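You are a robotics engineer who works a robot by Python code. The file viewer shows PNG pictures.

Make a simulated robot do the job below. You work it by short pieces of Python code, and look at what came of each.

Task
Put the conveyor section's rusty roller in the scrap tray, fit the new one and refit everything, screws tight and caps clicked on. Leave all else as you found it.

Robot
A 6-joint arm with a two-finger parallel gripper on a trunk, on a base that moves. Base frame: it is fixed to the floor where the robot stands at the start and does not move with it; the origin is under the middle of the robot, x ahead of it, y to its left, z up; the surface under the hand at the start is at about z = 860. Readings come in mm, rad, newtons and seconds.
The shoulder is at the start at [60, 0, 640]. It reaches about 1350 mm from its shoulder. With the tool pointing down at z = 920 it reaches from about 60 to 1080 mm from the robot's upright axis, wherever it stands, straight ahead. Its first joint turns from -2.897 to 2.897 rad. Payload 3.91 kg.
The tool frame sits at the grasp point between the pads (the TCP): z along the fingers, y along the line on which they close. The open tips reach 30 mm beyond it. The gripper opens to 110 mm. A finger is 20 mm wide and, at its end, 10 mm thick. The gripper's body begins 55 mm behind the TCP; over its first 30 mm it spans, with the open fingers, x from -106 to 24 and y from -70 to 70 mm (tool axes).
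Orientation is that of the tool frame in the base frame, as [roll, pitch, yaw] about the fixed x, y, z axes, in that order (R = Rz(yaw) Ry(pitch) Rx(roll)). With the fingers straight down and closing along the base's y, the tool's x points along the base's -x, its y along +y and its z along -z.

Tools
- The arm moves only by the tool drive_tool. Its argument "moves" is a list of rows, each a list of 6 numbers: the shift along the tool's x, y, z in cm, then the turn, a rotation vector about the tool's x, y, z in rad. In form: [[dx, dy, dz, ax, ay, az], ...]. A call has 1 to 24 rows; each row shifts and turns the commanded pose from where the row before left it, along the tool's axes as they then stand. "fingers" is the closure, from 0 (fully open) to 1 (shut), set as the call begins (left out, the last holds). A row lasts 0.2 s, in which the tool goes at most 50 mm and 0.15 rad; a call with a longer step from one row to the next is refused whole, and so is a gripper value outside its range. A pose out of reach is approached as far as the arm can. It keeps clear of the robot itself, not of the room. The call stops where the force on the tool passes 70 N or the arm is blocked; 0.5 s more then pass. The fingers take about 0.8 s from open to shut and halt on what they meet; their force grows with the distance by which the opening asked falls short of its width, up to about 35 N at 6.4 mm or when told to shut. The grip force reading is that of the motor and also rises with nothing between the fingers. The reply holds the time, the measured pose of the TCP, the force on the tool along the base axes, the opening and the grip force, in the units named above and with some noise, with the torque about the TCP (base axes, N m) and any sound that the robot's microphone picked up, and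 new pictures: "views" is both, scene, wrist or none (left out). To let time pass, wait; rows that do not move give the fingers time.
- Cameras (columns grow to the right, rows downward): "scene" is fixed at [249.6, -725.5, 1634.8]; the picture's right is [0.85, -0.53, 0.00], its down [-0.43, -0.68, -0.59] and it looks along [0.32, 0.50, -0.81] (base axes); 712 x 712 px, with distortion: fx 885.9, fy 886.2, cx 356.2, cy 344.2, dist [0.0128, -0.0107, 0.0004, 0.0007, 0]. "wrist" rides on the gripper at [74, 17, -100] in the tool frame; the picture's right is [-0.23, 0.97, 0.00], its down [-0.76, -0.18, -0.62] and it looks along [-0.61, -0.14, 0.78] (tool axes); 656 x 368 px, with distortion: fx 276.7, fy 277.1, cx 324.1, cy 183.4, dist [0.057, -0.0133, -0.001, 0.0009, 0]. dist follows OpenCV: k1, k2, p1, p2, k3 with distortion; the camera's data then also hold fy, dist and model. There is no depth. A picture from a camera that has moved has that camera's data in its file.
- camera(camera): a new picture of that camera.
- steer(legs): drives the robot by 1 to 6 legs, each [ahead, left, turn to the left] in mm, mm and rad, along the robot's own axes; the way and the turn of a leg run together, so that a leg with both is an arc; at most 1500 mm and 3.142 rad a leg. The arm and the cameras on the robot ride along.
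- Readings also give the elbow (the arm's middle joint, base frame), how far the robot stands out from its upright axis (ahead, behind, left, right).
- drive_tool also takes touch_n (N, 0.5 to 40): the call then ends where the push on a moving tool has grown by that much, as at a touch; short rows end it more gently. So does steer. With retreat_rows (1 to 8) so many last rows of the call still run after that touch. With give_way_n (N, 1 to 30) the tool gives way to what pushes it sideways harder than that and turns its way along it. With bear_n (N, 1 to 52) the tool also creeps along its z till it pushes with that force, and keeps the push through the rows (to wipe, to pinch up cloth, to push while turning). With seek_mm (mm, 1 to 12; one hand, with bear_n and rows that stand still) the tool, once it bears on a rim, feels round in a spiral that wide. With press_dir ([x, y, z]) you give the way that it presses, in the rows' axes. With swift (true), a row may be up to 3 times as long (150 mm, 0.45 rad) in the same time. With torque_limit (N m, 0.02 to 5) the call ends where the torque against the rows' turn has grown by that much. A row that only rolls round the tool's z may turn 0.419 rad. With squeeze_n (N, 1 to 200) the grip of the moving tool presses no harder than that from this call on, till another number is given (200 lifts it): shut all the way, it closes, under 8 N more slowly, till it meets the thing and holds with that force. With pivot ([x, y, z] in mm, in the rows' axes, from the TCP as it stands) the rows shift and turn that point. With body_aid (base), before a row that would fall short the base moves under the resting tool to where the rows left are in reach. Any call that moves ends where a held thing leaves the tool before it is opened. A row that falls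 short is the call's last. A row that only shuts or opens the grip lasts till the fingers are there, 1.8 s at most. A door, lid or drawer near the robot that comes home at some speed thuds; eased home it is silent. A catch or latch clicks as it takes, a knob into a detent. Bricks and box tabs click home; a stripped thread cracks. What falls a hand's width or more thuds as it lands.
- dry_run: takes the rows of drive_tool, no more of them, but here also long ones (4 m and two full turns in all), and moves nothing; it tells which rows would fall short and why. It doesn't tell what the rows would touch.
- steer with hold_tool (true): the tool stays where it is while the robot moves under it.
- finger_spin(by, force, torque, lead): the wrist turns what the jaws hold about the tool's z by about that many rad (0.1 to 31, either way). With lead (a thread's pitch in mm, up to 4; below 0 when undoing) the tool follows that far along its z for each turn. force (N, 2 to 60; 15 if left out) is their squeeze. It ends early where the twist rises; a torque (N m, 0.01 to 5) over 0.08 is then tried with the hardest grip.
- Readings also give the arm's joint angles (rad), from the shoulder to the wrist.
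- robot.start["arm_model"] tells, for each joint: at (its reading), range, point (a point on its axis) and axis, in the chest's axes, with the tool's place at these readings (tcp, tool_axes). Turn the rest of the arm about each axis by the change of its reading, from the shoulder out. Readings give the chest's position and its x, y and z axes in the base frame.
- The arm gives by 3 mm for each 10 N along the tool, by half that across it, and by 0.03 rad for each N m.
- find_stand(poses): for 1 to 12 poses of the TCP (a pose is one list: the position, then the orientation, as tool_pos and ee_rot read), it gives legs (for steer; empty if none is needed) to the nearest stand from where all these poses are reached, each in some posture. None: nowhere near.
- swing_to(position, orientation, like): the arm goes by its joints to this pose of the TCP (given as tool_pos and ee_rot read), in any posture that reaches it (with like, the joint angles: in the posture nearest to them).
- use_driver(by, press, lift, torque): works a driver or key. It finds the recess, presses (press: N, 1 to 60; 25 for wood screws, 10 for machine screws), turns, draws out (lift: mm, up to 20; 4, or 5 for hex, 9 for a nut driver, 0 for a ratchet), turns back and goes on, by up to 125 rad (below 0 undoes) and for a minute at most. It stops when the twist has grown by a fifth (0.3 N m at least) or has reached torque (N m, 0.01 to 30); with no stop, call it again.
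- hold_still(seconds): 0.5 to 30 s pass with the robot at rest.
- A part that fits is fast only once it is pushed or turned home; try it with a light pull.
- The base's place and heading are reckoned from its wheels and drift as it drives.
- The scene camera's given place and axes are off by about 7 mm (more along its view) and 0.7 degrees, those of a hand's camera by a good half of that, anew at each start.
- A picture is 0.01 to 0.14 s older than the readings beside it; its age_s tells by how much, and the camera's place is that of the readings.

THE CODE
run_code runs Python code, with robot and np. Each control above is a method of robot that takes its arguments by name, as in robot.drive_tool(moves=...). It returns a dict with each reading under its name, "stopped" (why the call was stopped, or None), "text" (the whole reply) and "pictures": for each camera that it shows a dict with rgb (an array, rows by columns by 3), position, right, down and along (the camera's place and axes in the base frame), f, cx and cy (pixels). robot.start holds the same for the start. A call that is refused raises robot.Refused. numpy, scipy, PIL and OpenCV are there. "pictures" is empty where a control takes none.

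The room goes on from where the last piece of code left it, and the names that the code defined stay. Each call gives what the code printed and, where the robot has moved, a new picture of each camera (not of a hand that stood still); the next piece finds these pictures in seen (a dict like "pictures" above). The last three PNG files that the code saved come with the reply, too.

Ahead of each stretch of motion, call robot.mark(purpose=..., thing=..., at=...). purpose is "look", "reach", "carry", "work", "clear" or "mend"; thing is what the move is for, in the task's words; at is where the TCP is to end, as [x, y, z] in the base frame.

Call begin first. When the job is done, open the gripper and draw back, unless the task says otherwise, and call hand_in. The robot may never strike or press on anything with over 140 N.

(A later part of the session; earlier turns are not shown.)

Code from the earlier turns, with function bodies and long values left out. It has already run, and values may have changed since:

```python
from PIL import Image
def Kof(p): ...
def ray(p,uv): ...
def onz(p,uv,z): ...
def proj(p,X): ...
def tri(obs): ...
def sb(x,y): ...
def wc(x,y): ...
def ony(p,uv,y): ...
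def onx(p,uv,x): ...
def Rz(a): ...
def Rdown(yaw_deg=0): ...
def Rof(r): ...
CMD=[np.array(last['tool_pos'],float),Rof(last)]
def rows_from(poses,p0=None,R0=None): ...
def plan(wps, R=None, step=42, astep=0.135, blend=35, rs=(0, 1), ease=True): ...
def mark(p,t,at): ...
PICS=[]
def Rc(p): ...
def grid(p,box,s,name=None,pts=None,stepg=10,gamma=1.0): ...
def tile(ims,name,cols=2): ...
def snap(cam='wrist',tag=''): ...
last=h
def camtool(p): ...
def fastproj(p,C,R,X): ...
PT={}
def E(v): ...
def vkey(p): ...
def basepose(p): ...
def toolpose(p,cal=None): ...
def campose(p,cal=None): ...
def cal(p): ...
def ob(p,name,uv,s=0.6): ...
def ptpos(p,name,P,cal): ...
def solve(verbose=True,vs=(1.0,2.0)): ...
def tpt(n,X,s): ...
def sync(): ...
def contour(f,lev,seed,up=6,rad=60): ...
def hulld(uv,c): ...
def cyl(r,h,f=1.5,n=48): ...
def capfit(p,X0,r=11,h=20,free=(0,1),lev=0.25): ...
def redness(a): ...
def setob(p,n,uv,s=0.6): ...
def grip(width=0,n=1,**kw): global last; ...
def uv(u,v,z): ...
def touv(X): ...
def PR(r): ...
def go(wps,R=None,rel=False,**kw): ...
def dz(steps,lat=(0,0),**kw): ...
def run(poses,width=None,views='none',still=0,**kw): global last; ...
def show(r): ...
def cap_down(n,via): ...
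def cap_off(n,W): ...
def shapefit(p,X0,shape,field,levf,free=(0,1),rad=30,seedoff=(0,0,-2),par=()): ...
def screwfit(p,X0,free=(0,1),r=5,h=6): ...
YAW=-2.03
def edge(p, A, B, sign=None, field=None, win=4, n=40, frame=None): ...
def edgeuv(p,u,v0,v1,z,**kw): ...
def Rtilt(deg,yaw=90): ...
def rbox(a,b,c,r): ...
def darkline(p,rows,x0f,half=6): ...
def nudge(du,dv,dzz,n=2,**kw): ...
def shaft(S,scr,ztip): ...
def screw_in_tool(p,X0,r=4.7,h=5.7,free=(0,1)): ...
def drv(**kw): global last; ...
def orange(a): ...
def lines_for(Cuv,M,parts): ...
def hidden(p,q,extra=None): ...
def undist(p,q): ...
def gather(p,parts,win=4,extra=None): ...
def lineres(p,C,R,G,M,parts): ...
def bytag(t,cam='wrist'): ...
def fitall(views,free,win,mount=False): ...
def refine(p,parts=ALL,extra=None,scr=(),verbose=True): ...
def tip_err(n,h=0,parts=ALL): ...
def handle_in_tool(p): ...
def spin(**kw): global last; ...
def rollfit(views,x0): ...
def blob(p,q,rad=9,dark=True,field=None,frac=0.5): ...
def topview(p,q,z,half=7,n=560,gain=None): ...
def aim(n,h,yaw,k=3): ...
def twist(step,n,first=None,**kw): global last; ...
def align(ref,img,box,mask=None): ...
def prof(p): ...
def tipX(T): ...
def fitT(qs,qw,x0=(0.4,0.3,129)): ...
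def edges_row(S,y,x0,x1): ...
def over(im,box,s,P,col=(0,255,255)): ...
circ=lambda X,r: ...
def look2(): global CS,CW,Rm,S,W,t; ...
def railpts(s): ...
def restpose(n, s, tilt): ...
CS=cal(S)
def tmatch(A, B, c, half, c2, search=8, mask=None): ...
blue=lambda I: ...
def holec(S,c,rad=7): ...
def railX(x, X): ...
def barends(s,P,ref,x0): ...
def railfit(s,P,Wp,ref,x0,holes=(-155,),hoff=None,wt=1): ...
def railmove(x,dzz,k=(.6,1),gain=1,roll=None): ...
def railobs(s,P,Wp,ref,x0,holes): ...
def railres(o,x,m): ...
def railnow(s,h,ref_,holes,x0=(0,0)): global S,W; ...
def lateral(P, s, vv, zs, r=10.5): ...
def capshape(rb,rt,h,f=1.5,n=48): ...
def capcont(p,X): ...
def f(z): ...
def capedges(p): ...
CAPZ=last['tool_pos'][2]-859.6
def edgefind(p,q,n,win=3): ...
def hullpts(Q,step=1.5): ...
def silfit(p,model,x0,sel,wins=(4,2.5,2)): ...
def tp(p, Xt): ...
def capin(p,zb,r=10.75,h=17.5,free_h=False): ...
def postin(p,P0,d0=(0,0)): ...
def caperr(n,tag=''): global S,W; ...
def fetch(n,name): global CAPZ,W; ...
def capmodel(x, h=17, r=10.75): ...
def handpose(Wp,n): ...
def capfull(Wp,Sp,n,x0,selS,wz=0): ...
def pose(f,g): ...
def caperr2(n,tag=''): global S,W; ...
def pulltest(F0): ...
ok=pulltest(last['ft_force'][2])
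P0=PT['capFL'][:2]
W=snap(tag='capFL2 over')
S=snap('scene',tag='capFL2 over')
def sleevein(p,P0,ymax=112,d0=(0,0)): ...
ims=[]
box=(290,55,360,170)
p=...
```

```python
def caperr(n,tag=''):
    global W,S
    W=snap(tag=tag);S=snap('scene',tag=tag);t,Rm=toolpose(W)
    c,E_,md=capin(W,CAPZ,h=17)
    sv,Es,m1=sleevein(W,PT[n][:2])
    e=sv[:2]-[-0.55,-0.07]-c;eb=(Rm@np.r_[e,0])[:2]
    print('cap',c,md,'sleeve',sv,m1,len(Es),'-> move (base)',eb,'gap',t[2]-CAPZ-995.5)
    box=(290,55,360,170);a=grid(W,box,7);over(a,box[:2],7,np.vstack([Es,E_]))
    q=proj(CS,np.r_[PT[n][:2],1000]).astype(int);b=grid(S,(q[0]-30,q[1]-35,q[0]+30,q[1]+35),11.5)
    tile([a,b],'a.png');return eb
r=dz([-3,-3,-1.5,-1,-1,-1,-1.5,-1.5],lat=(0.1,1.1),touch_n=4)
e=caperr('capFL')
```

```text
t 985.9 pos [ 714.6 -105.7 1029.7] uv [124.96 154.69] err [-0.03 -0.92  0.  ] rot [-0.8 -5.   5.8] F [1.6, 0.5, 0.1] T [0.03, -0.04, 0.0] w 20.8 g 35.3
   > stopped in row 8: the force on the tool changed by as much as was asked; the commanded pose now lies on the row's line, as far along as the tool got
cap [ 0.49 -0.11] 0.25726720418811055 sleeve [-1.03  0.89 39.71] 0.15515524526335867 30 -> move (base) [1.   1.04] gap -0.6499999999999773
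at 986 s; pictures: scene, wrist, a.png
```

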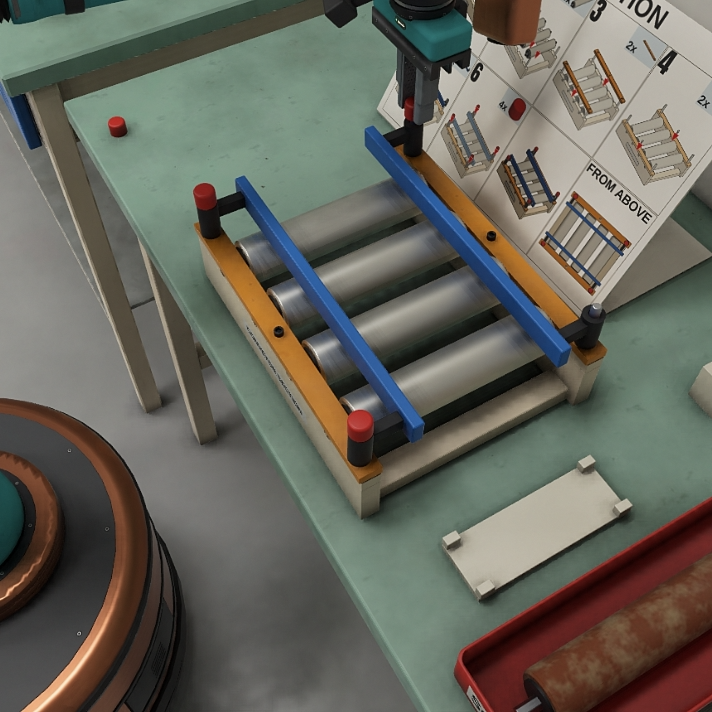

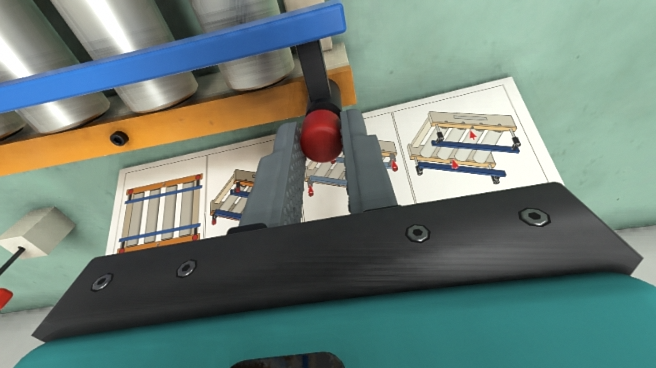

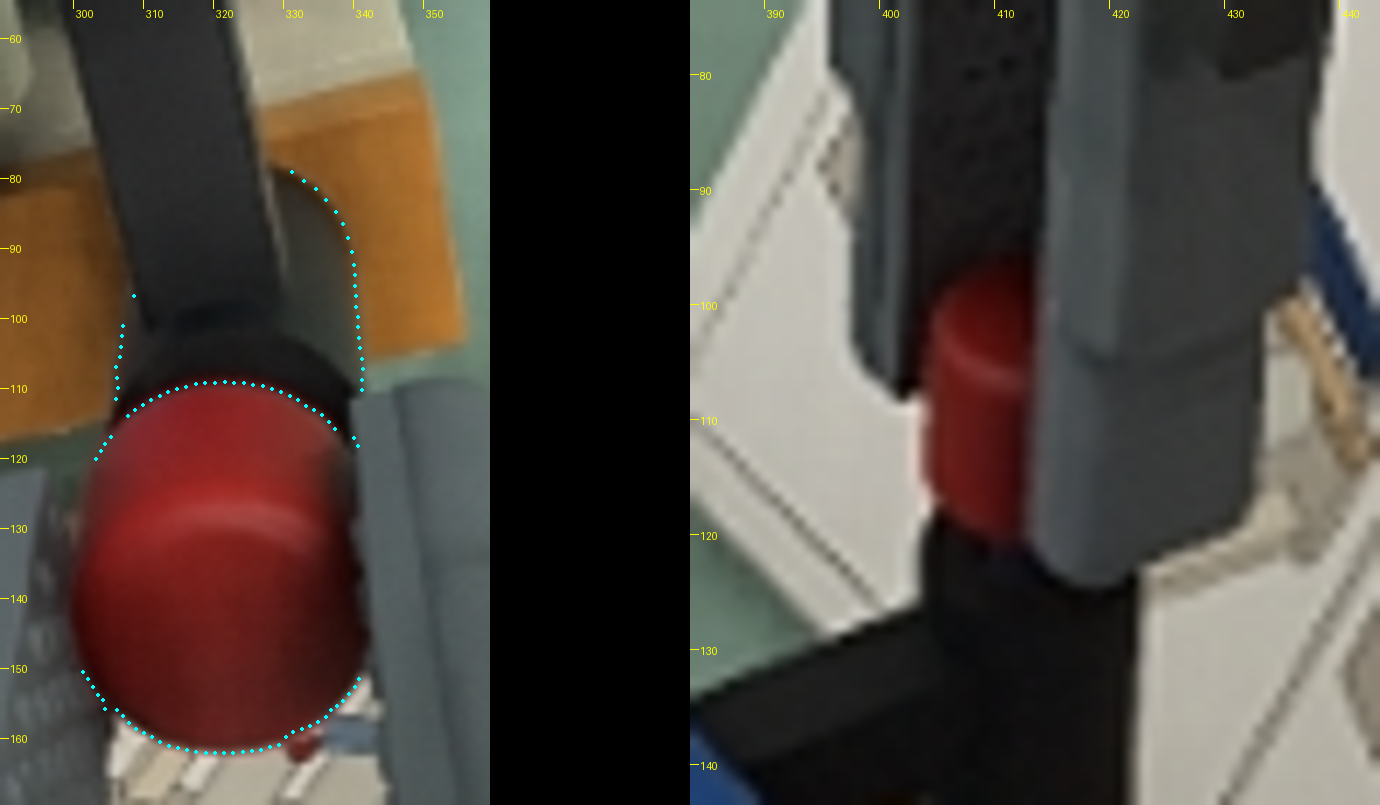

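```python
r=dz([0,-1,-1,-1,-1,-1],lat=(1.0,0.9),touch_n=6)
e=caperr('capFL')
```

```text
t 987.4 pos [ 714.3 -105.  1026.9] uv [124.64 155.38] err [-1.33 -1.12  2.2 ] rot [-2.7 -3.9  5.8] F [0.2, 0.8, 0.1] T [0.0, -0.01, 0.02] w 20.8 g 35.0
cap [ 0.51 -0.15] 0.2957153426239074 sleeve [-0.33 -0.36 36.9 ] 0.15773431252125647 29 -> move (base) [ 0.29 -0.15] gap -3.449999999999932
at 987 s; pictures: scene, wrist, a.png
```

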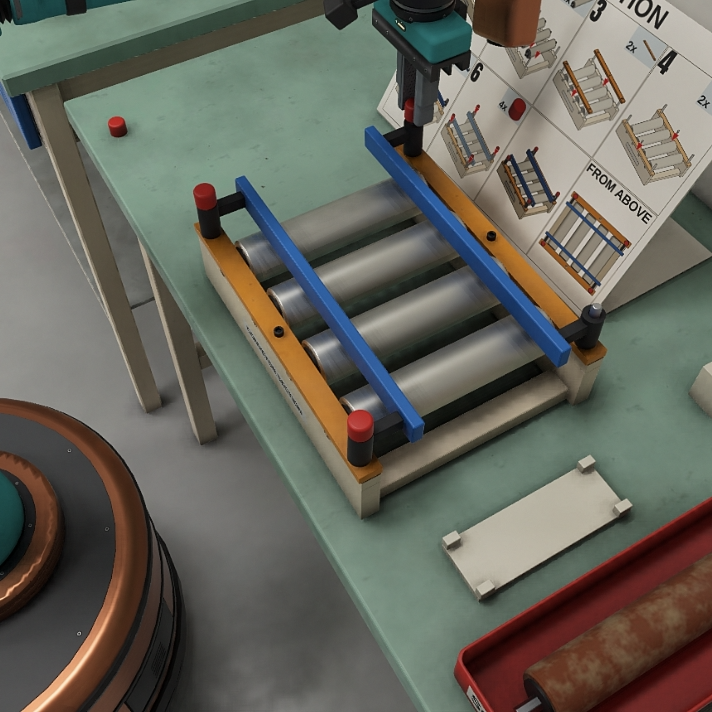

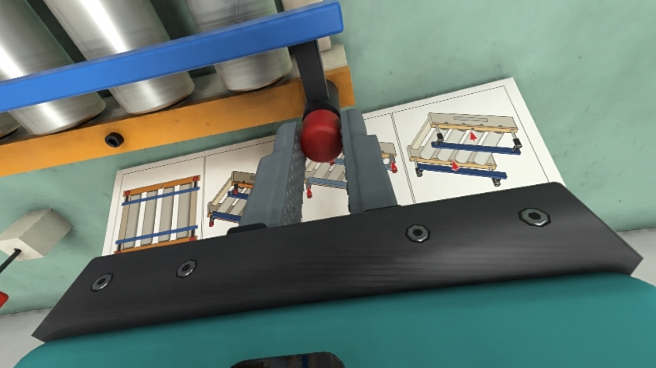

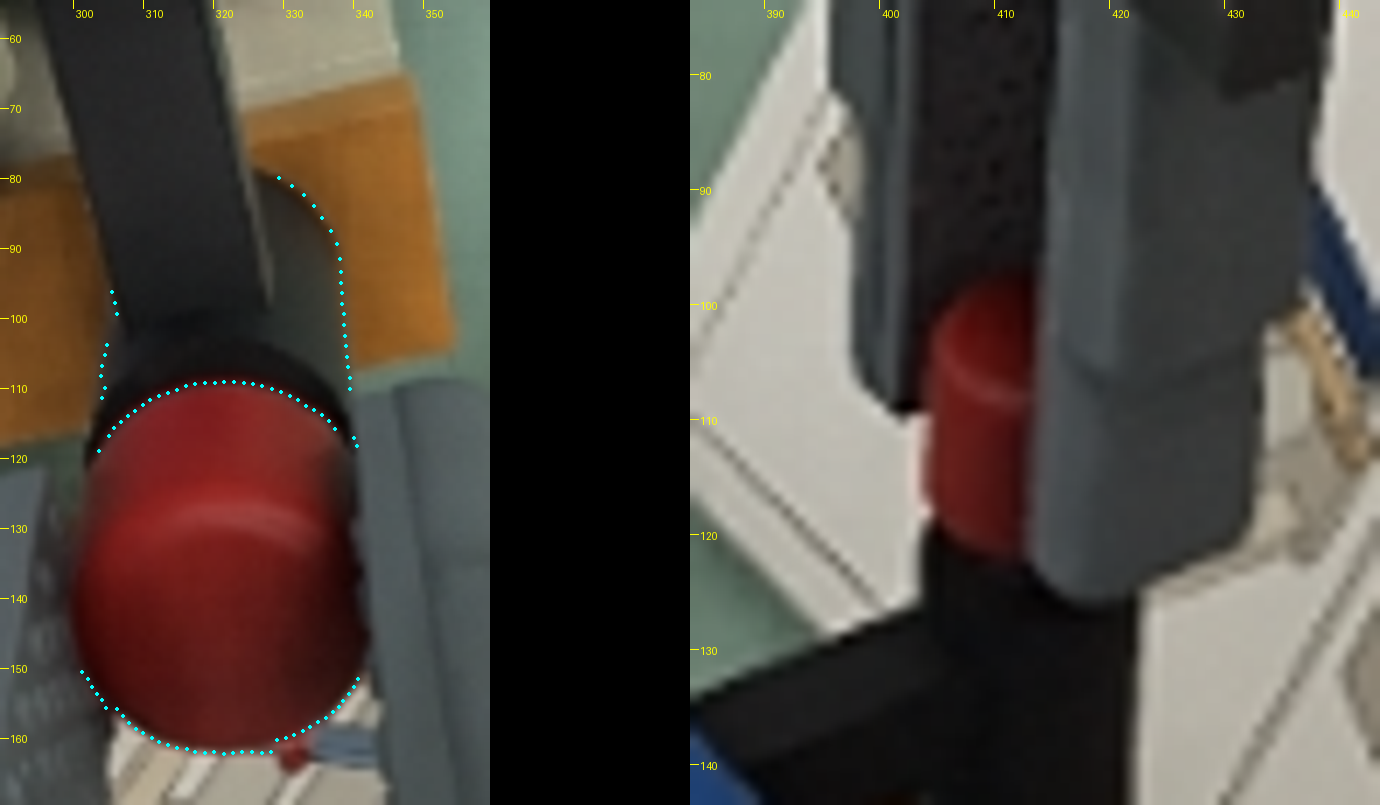

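```python
mark('work','cap (far left)',np.r_[P0,1020])
r=dz([-2,-2,-2,-2,-2,-2,-1.3],touch_n=22)
e=caperr('capFL','capFL2 pressed')
```

```text
t 989.1 pos [ 715.  -105.8 1019.5] uv [125.37 154.6 ] err [-0.63 -1.92  8.1 ] rot [-0.8 -7.   8.8] F [0.4, -2.9, 18.3] T [0.02, 0.03, 0.04] w 20.8 g 35.7
   > heard: snap
cap [ 0.45 -0.18] 0.21578482842016555 sleeve [ 0.3  -0.02 29.5 ] 0.23914348661770646 27 -> move (base) [-0.39  0.25] gap -10.850000000000023
at 989 s; pictures: scene, wrist, a.png
```

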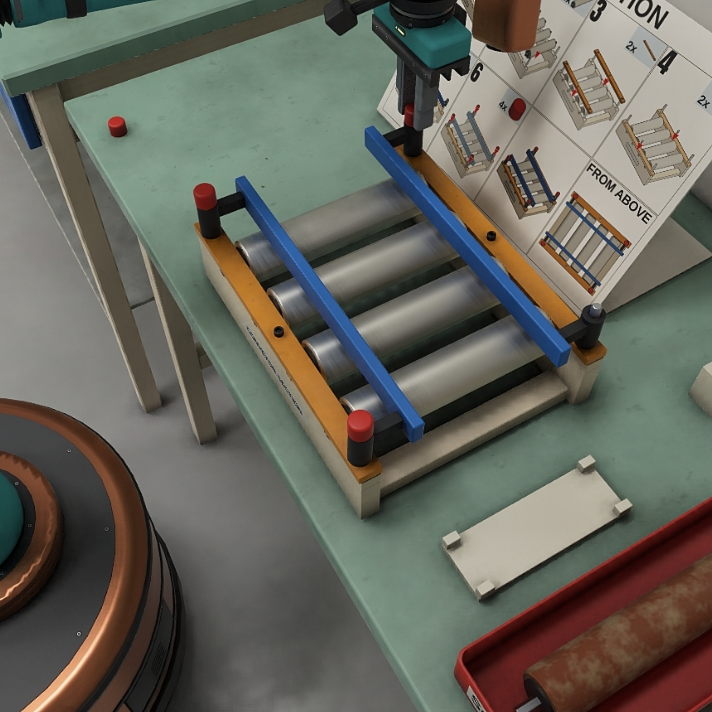

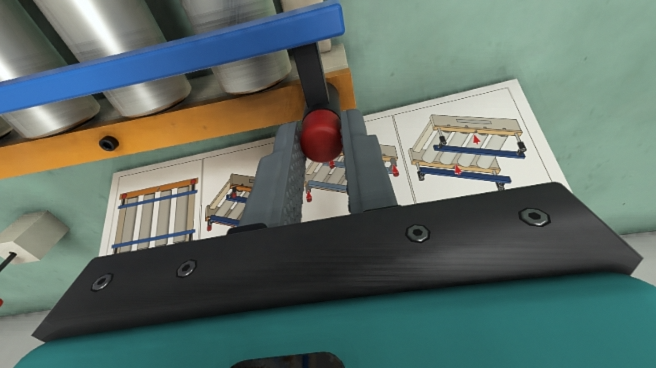

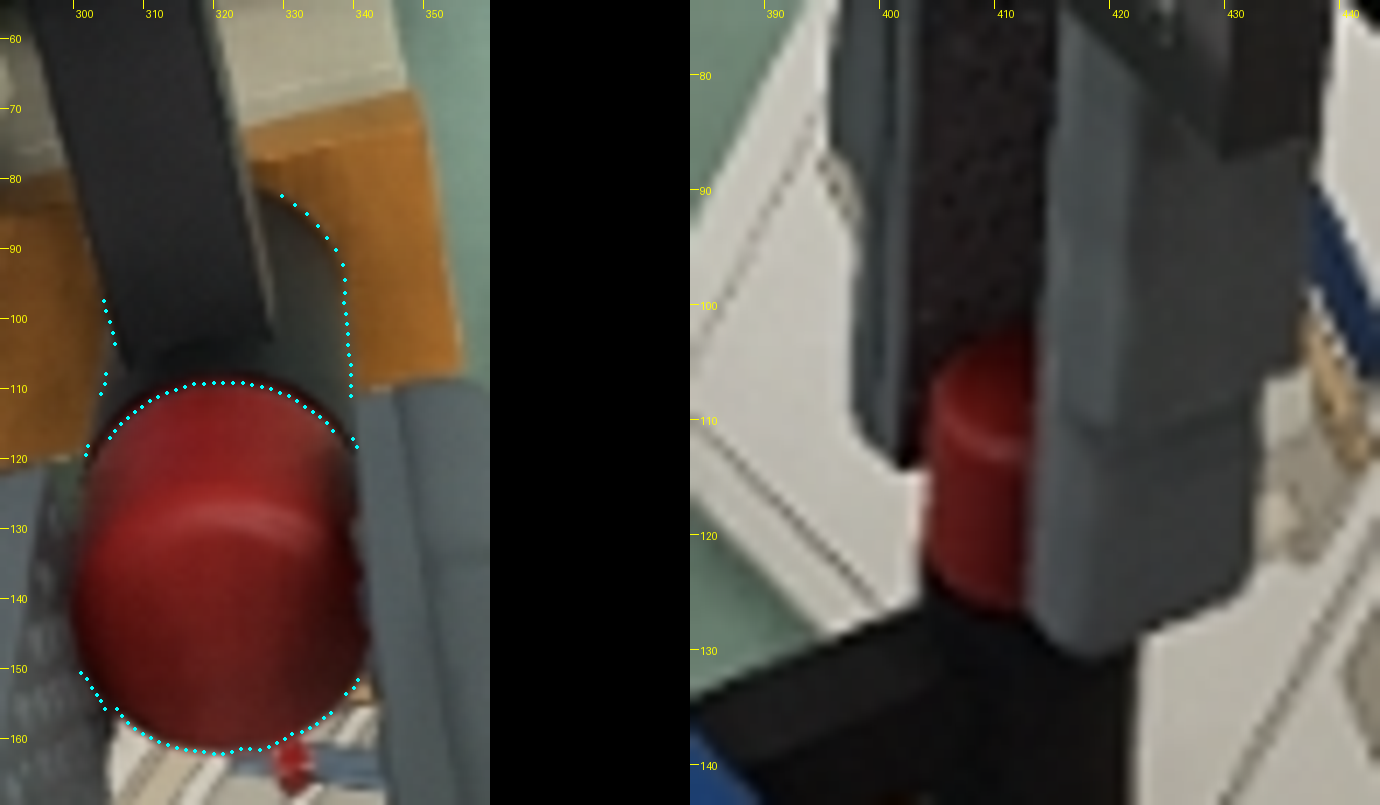

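```python
ok=pulltest(last['ft_force'][2]+2);print(ok,last['ft_force'],last['tool_pos'])
if ok and last['ft_force'][2]<-0.8:
    mark('clear','cap (far left)',np.r_[P0,1058])
    r=grip(38);sync()
    r=fetch('capFR','cap (far right)')
```

```text
t 990.0 pos [ 715.  -105.8 1019.5] uv [125.37 154.6 ] err [-0.63 -1.92  0.6 ] rot [-5.8 -5.8  4.8] F [-0.2, -3.9, 0.5] T [-0.1, -0.05, 0.05] w 20.8 g 34.9
t 990.7 pos [ 715.  -105.8 1019.5] uv [125.37 154.6 ] err [-0.63 -1.92 -0.46] rot [-3.8 -5.9  4.8] F [1.6, -2.8, -1.6] T [-0.01, -0.08, 0.04] w 20.8 g 34.6
True [1.6, -2.8, -1.6] [715.0, -105.8, 1019.5]
t 991.3 pos [ 713.7 -104.2 1020.2] uv [124.01 156.15] err [-1.93 -0.32  0.24] rot [-3.8 -5.9  6.8] F [0.3, 0.1, -0.8] T [0.01, -0.03, -0.01] w 37.7 g 0.0
   > mean force: [0.59, -1.03, -0.61]
t 994.8 pos [470.9 205.4 905.7] uv [-129.6   456.96] err [3.3 3.4 1.7] rot [-2.5  2.1 -0.2] F [-0.4, -0.1, 0.1] T [0.0, 0.03, 0.0] w 37.7 g 0.0
cap in tool [ 1.91 -2.62 28.71] [ 1.96 -2.58] 0.12471471292079883
t 995.8 pos [469.7 203.7 894.2] uv [-130.74  455.22] err [3.54 3.46 2.4 ] rot [-0.5  2.  -0.2] F [1.2, -0.8, -0.4] T [-0.01, 0.0, -0.02] w 37.7 g 0.1
t 996.3 pos [469.3 203.7 894.1] uv [-131.14  455.2 ] err [3.14 3.46 2.3 ] rot [-2.5  2.1 -0.2] F [-0.1, 1.0, -0.6] T [-0.02, -0.01, -0.04] w 20.8 g 34.5
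   > mean force: [0.3, 0.03, -0.06]
cap [-0.25 -0.17] 34.55000000000007
at 996 s; pictures: scene, wrist
```

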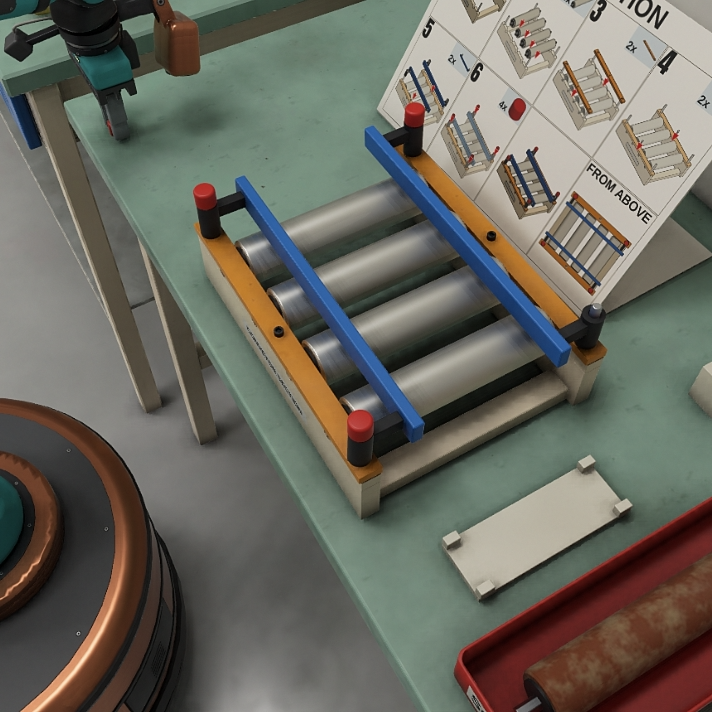

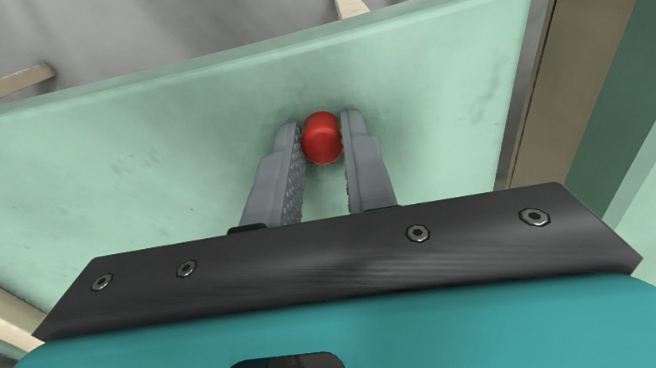

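```python
P0=PT['capFR'][:2]
mark('carry','cap (far right)',np.r_[P0,1020])
p=CMD[0].copy();o=np.array([-2.0,-2.0])
r=go([p+[0,0,70],(555,-20,1056),np.r_[P0+[-14,36],1060],np.r_[P0+o,1054],np.r_[P0+o,1034]],Rdown(YAW),blend=28)
e=caperr('capFR','capFR2 over')
```

```text
t 1001.2 pos [ 699.2 -417.1 1032.5] uv [ 120.61 -157.06] err [-2.27 -0.08 -1.5 ] rot [-0.5  2.  -0.2] F [-0.6, -0.7, -0.8] T [-0.01, 0.02, 0.02] w 20.8 g 34.8
cap [-0.37 -0.03] 0.16768646294968903 sleeve [-3.68  2.48 42.49] 0.1695114507149924 27 -> move (base) [2.85 2.48] gap 2.449999999999932
at 1001 s; pictures: scene, wrist, a.png
```

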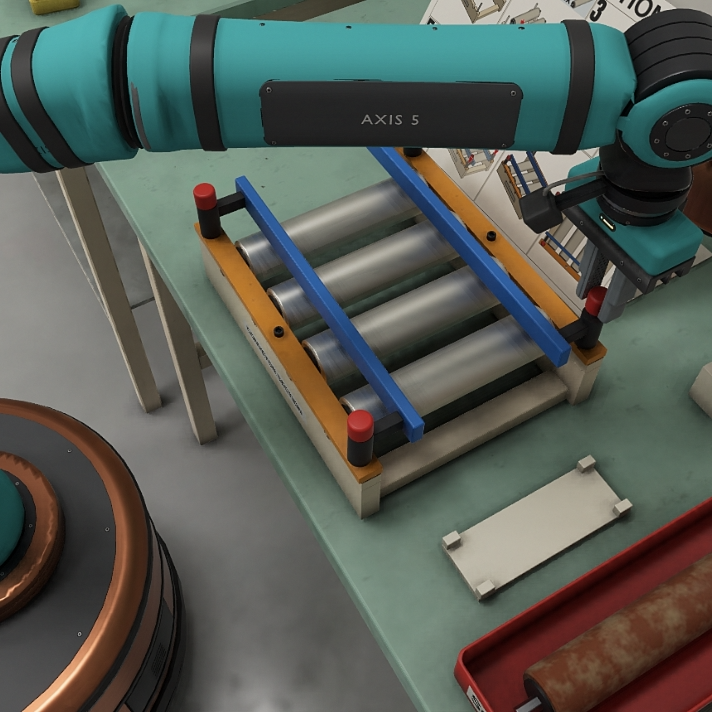

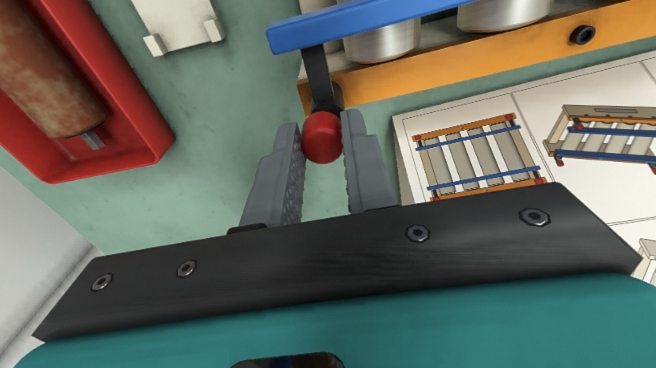

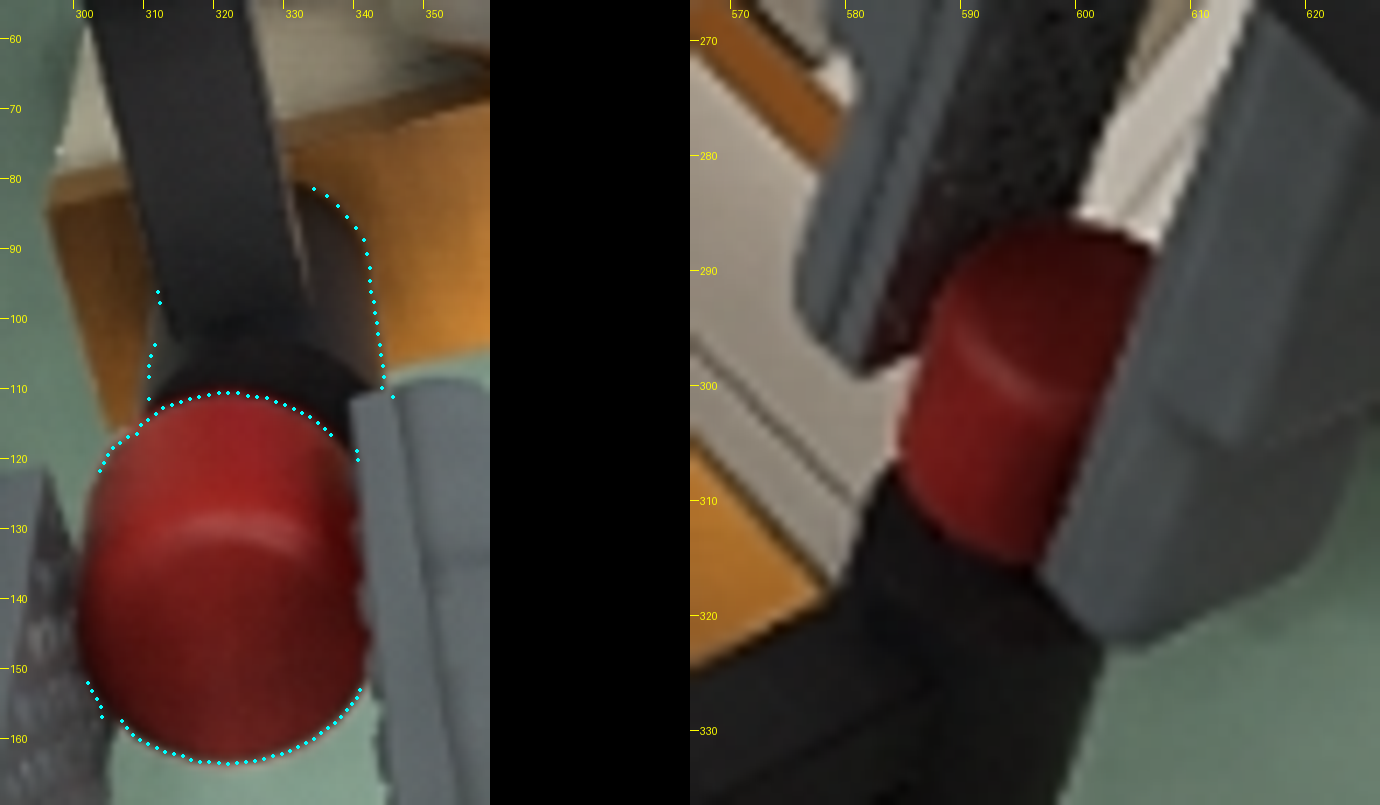

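```python
p=CMD[0].copy();R=CMD[1].copy();l=np.array([2.2,2.1,0])
r=run([(p+l*0.6,R),(p+l,R)]+[(p+l+[0,0,-z],R) for z in (1,2,3,4,5,6.5,8)],touch_n=4)
e=caperr('capFR')
```

```text
t 1003.7 pos [ 702.2 -414.5 1027.8] uv [ 123.51 -154.36] err [-1.47  0.42  0.  ] rot [-2.5  2.1 -0.2] F [1.9, -2.1, 1.4] T [-0.08, -0.03, 0.02] w 20.8 g 34.6
   > stopped in row 9: the force on the tool changed by as much as was asked; the commanded pose now lies on the row's line, as far along as the tool got
cap [-0.32 -0.11] 0.18740362292234458 sleeve [-0.89 -1.2  37.8 ] 0.19653499564475396 26 -> move (base) [-0.02 -1.02] gap -2.2500000000001137
at 1004 s; pictures: scene, wrist, a.png
```

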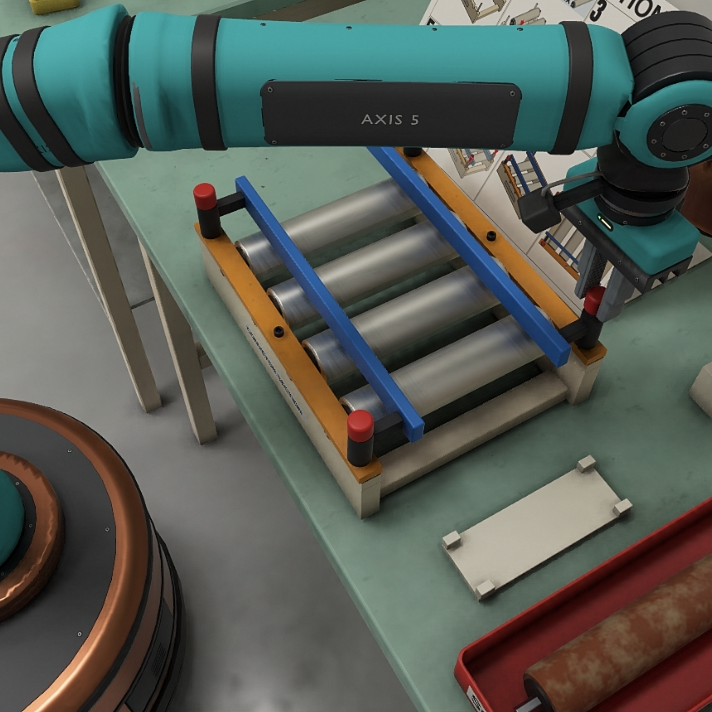

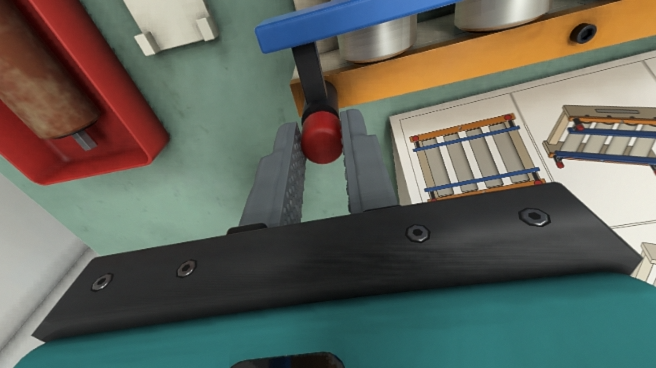

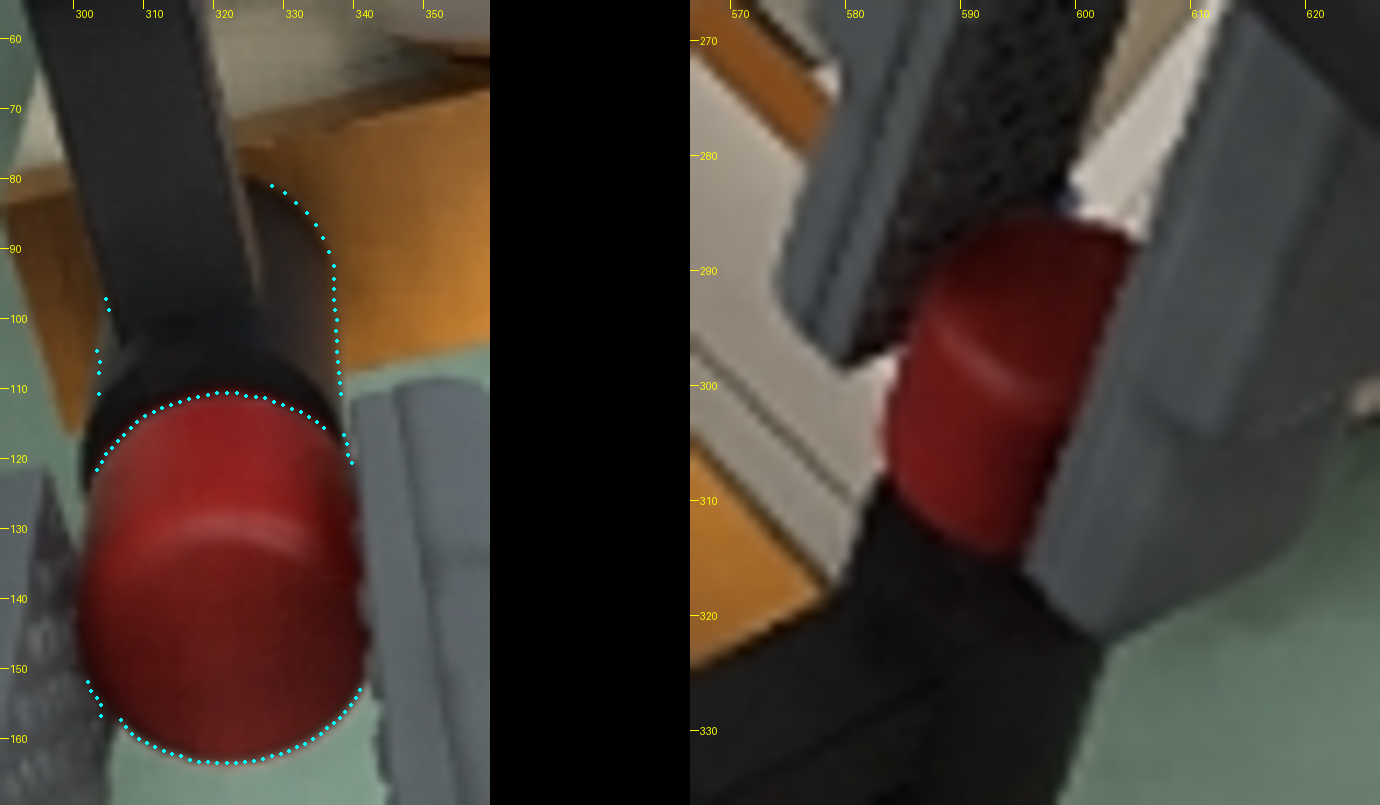

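```python
r=dz([0,-1,-1,-1,-1,-1],lat=(0.6,-1.1),touch_n=6)
e=caperr('capFR')
```

```text
t 1005.1 pos [ 704.6 -415.  1024.5] uv [ 125.93 -154.77] err [0.33 1.02 1.7 ] rot [ 1.7  3.9 -1.2] F [-0.9, 0.8, 0.3] T [0.02, 0.06, -0.04] w 20.8 g 34.7
cap [-0.33 -0.08] 0.19834402409243523 sleeve [-0.11  0.3  34.5 ] 0.19422965768995937 27 -> move (base) [-0.76  0.48] gap -5.550000000000068
at 1005 s; pictures: scene, wrist, a.png
```

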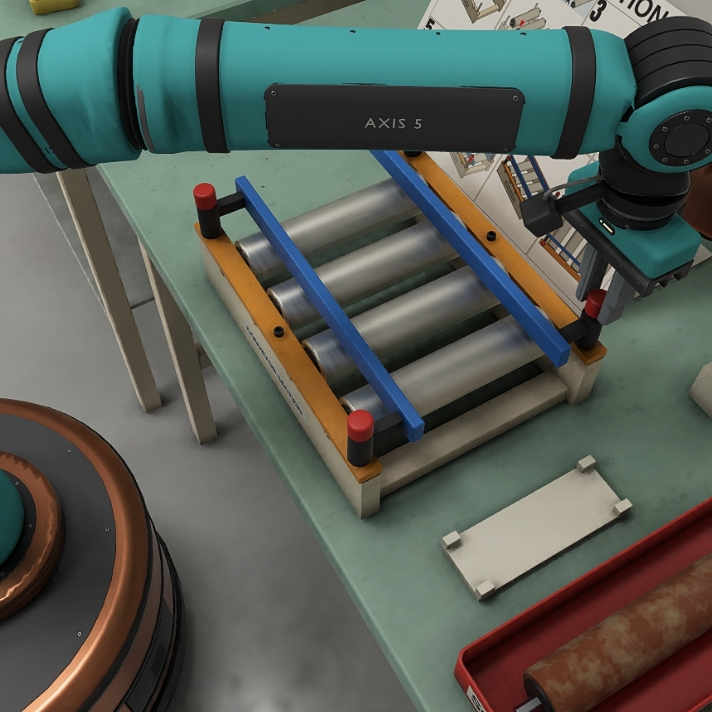

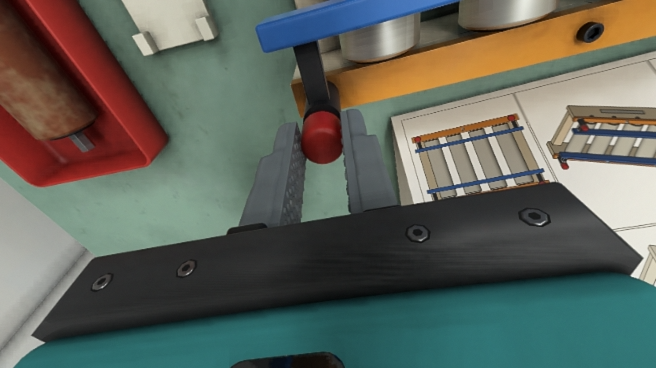

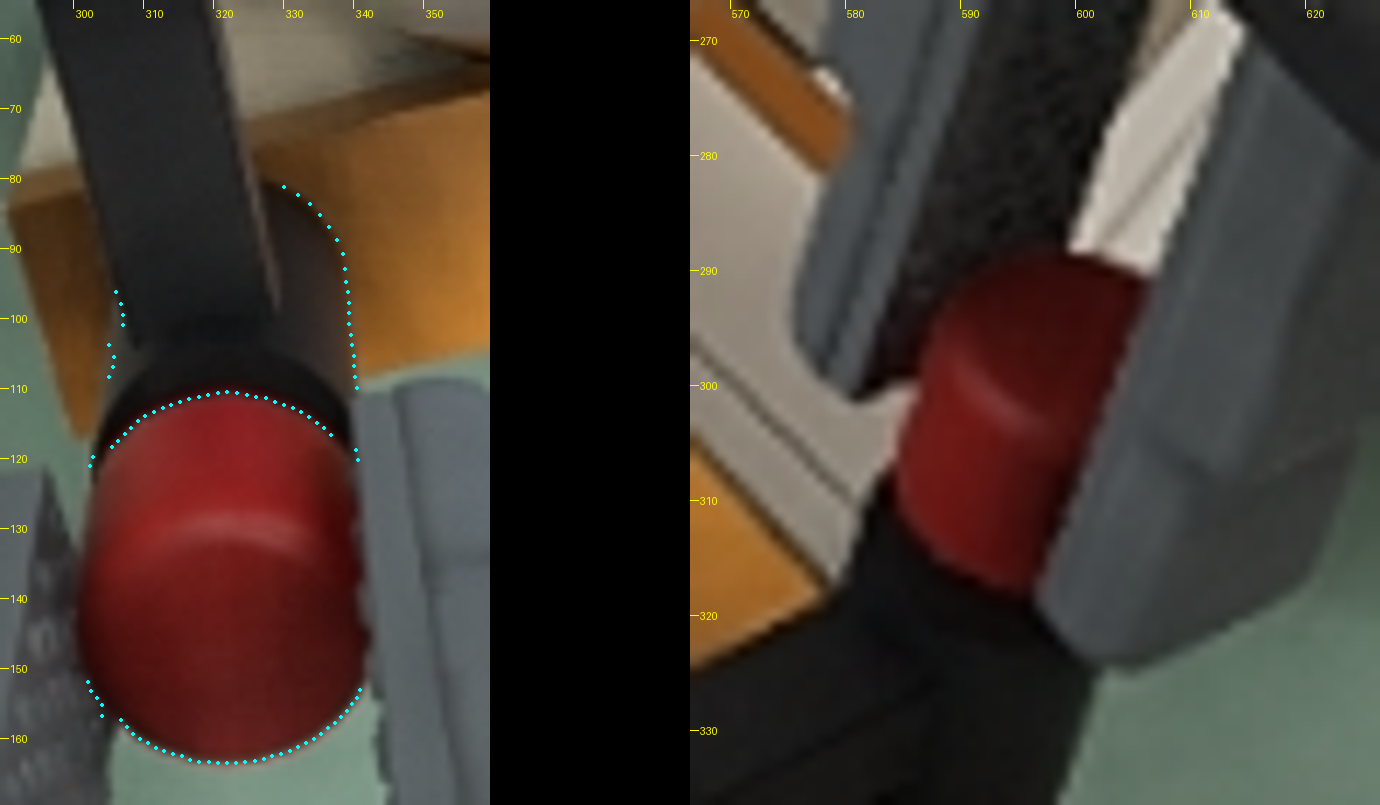

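```python
mark('work','cap (far right)',np.r_[P0,1019])
r=dz([-2,-2,-2,-2,-2,-1.5,-1.2],lat=(-0.3,0.2),touch_n=22)
e=caperr('capFR','capFR2 pressed')
```

```text
t 1007.4 pos [ 702.  -414.9 1019.6] uv [ 123.33 -154.77] err [-1.97  0.92  0.  ] rot [-3.6  0.1 -2.2] F [-0.6, 2.9, 3.1] T [-0.02, -0.04, -0.02] w 20.8 g 34.7
   > heard: snap
   > stopped in row 7: the force on the tool changed by as much as was asked; the commanded pose now lies on the row's line, as far along as the tool got
cap [-0.39 -0.08] 0.12945681004924836 sleeve [-0.88 -0.07 29.6 ] 0.1486191984727725 23 -> move (base) [-0.06  0.08] gap -10.450000000000045
at 1007 s; pictures: scene, wrist, a.png
```

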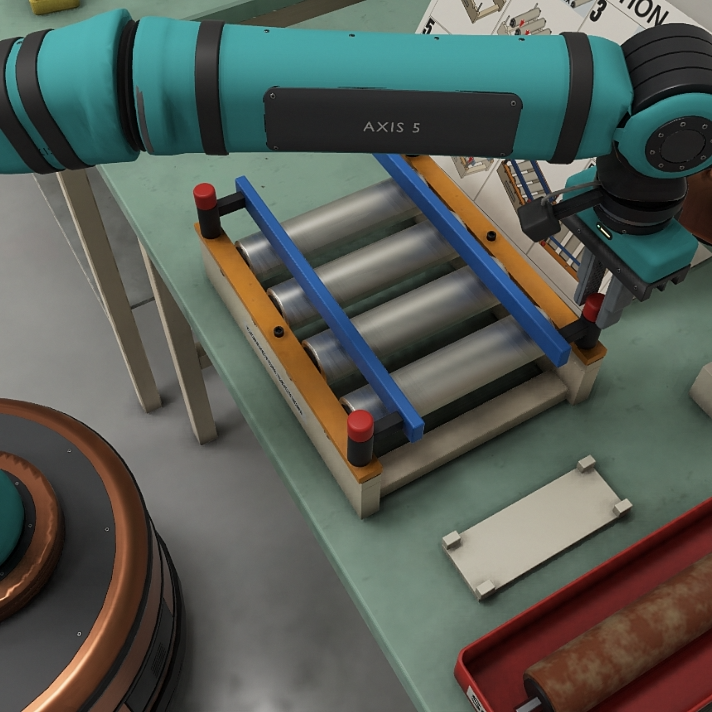

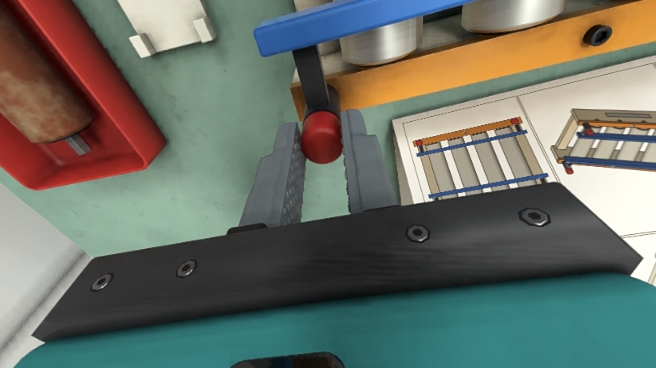

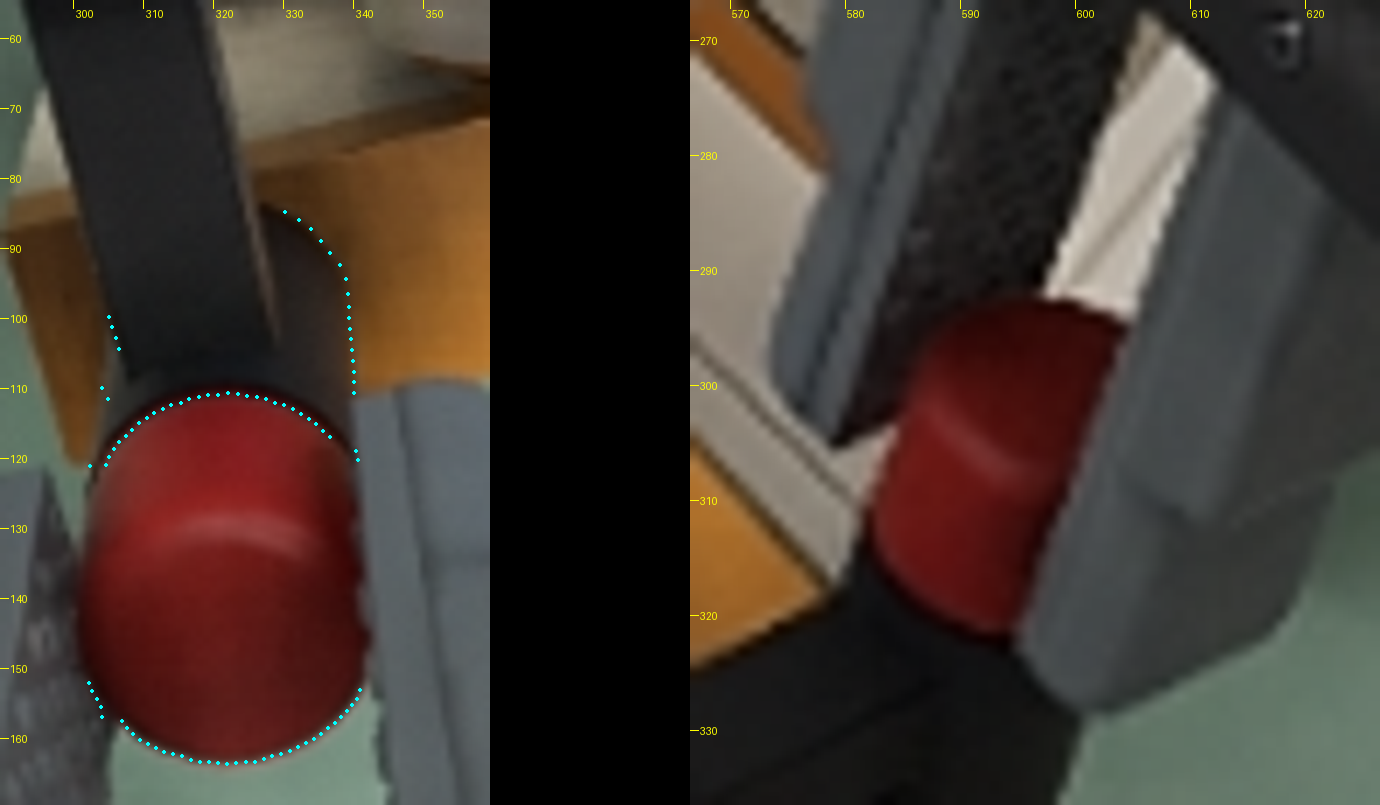

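```python
ok=pulltest(last['ft_force'][2]+1);print(ok,last['ft_force'],last['tool_pos'])
if ok and last['ft_force'][2]<-0.8:
    mark('clear','cap (far right)',(640,-390,1190))
    r=grip(40);sync();p=CMD[0].copy()
    r=go([p+[0,0,70],(640,-390,1190)],Rdown(YAW),width=110,blend=30)
    W=snap(tag='final');S=snap('scene',tag='final')
    grid(W,(0,0,656,240),2.2,'a.png',stepg=50)
```

```text
t 1008.3 pos [ 702.  -414.8 1019.6] uv [ 123.32 -154.67] err [-1.97  1.02 -2.15] rot [-4.5  2.2 -3.2] F [2.3, 0.8, -2.3] T [-0.15, -0.01, 0.0] w 20.8 g 34.6
True [2.3, 0.8, -2.3] [702.0, -414.8, 1019.6]
t 1008.9 pos [ 702.5 -415.  1020.3] uv [ 123.83 -154.85] err [-1.47  0.82 -1.45] rot [-2.5  2.1 -3.2] F [0.8, -0.4, 0.3] T [-0.01, -0.03, -0.04] w 39.9 g 0.1
   > mean force: [0.53, 0.72, -0.55]
t 1010.8 pos [ 640.  -392.  1193.3] uv [  60.55 -134.08] err [ 0.  -2.   3.3] rot [ 1.7  3.9 -3.2] F [0.2, 1.0, 0.3] T [0.0, 0.0, -0.01] w 110.1 g 0.0
at 1011 s; pictures: scene, wrist, a.png
```

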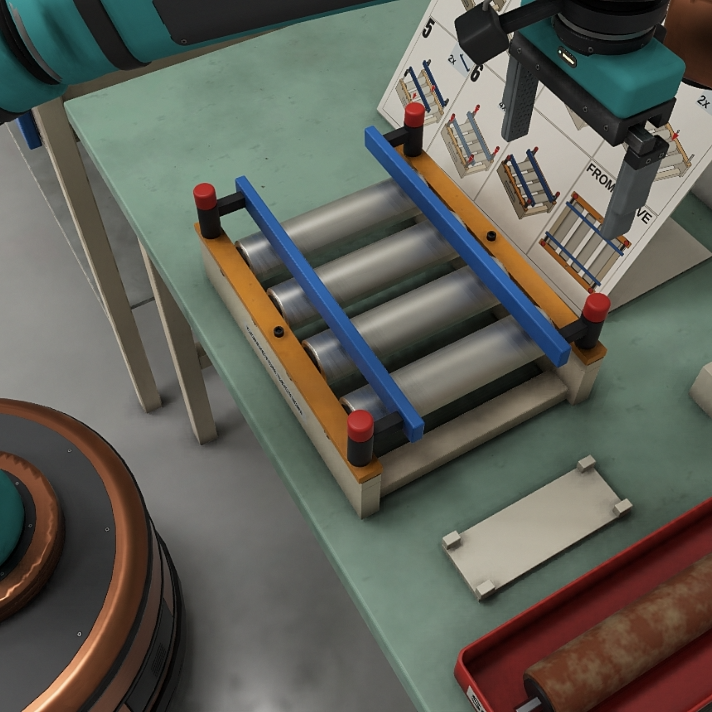

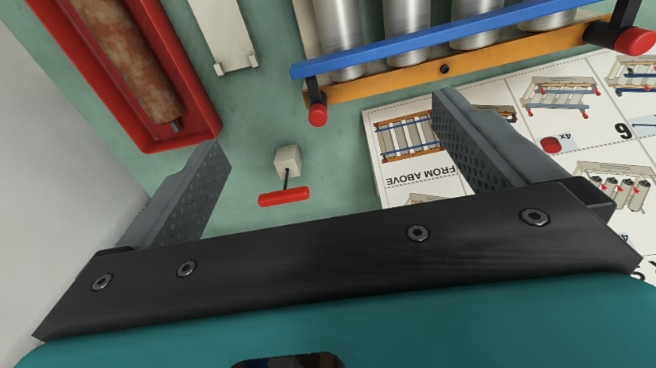

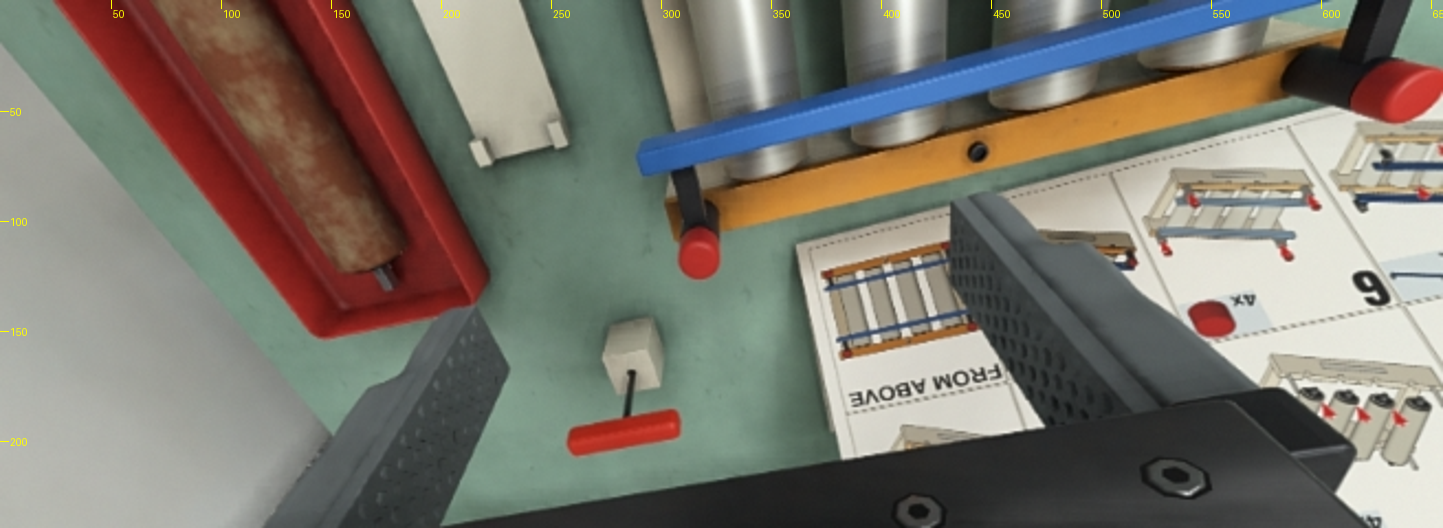

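```python
A=PICS[1];A2=PICS[3]
tile([Image.fromarray(A['rgb']),Image.fromarray(S['rgb'])],'a.png')
ims=[]
for P in (A2,S):
    for n in ('capNL','capNR','capFL','capFR','scrN','scrF'):
        q=proj(CS,PT[n]-[0,0,12 if 'cap' in n else 0]).astype(int);ims.append(grid(P,(q[0]-22,q[1]-28,q[0]+22,q[1]+28),5))
tile(ims,'b.png',6)
for n in ('capNL','capNR','capFL','capFR','scrN','scrF'):
    q=proj(CS,PT[n]-[0,0,4 if 'cap' in n else 2]);print(n,tmatch(A2,S,q,9 if 'cap' in n else 5,q,search=4)-q,tmatch(A,S,q,9 if 'cap' in n else 5,q,search=4)-q)
```

```text
capNL [0. 0.] [ 0.  -0.2]
capNR [-0.2  0. ] [-0.2  0. ]
capFL [0. 0.] [0. 0.]
capFR [0. 0.] [0. 0.]
scrN [0. 0.] [0.  0.2]
scrF [0. 0.] [0.  0.2]
at 1011 s; pictures: a.png, b.png
```

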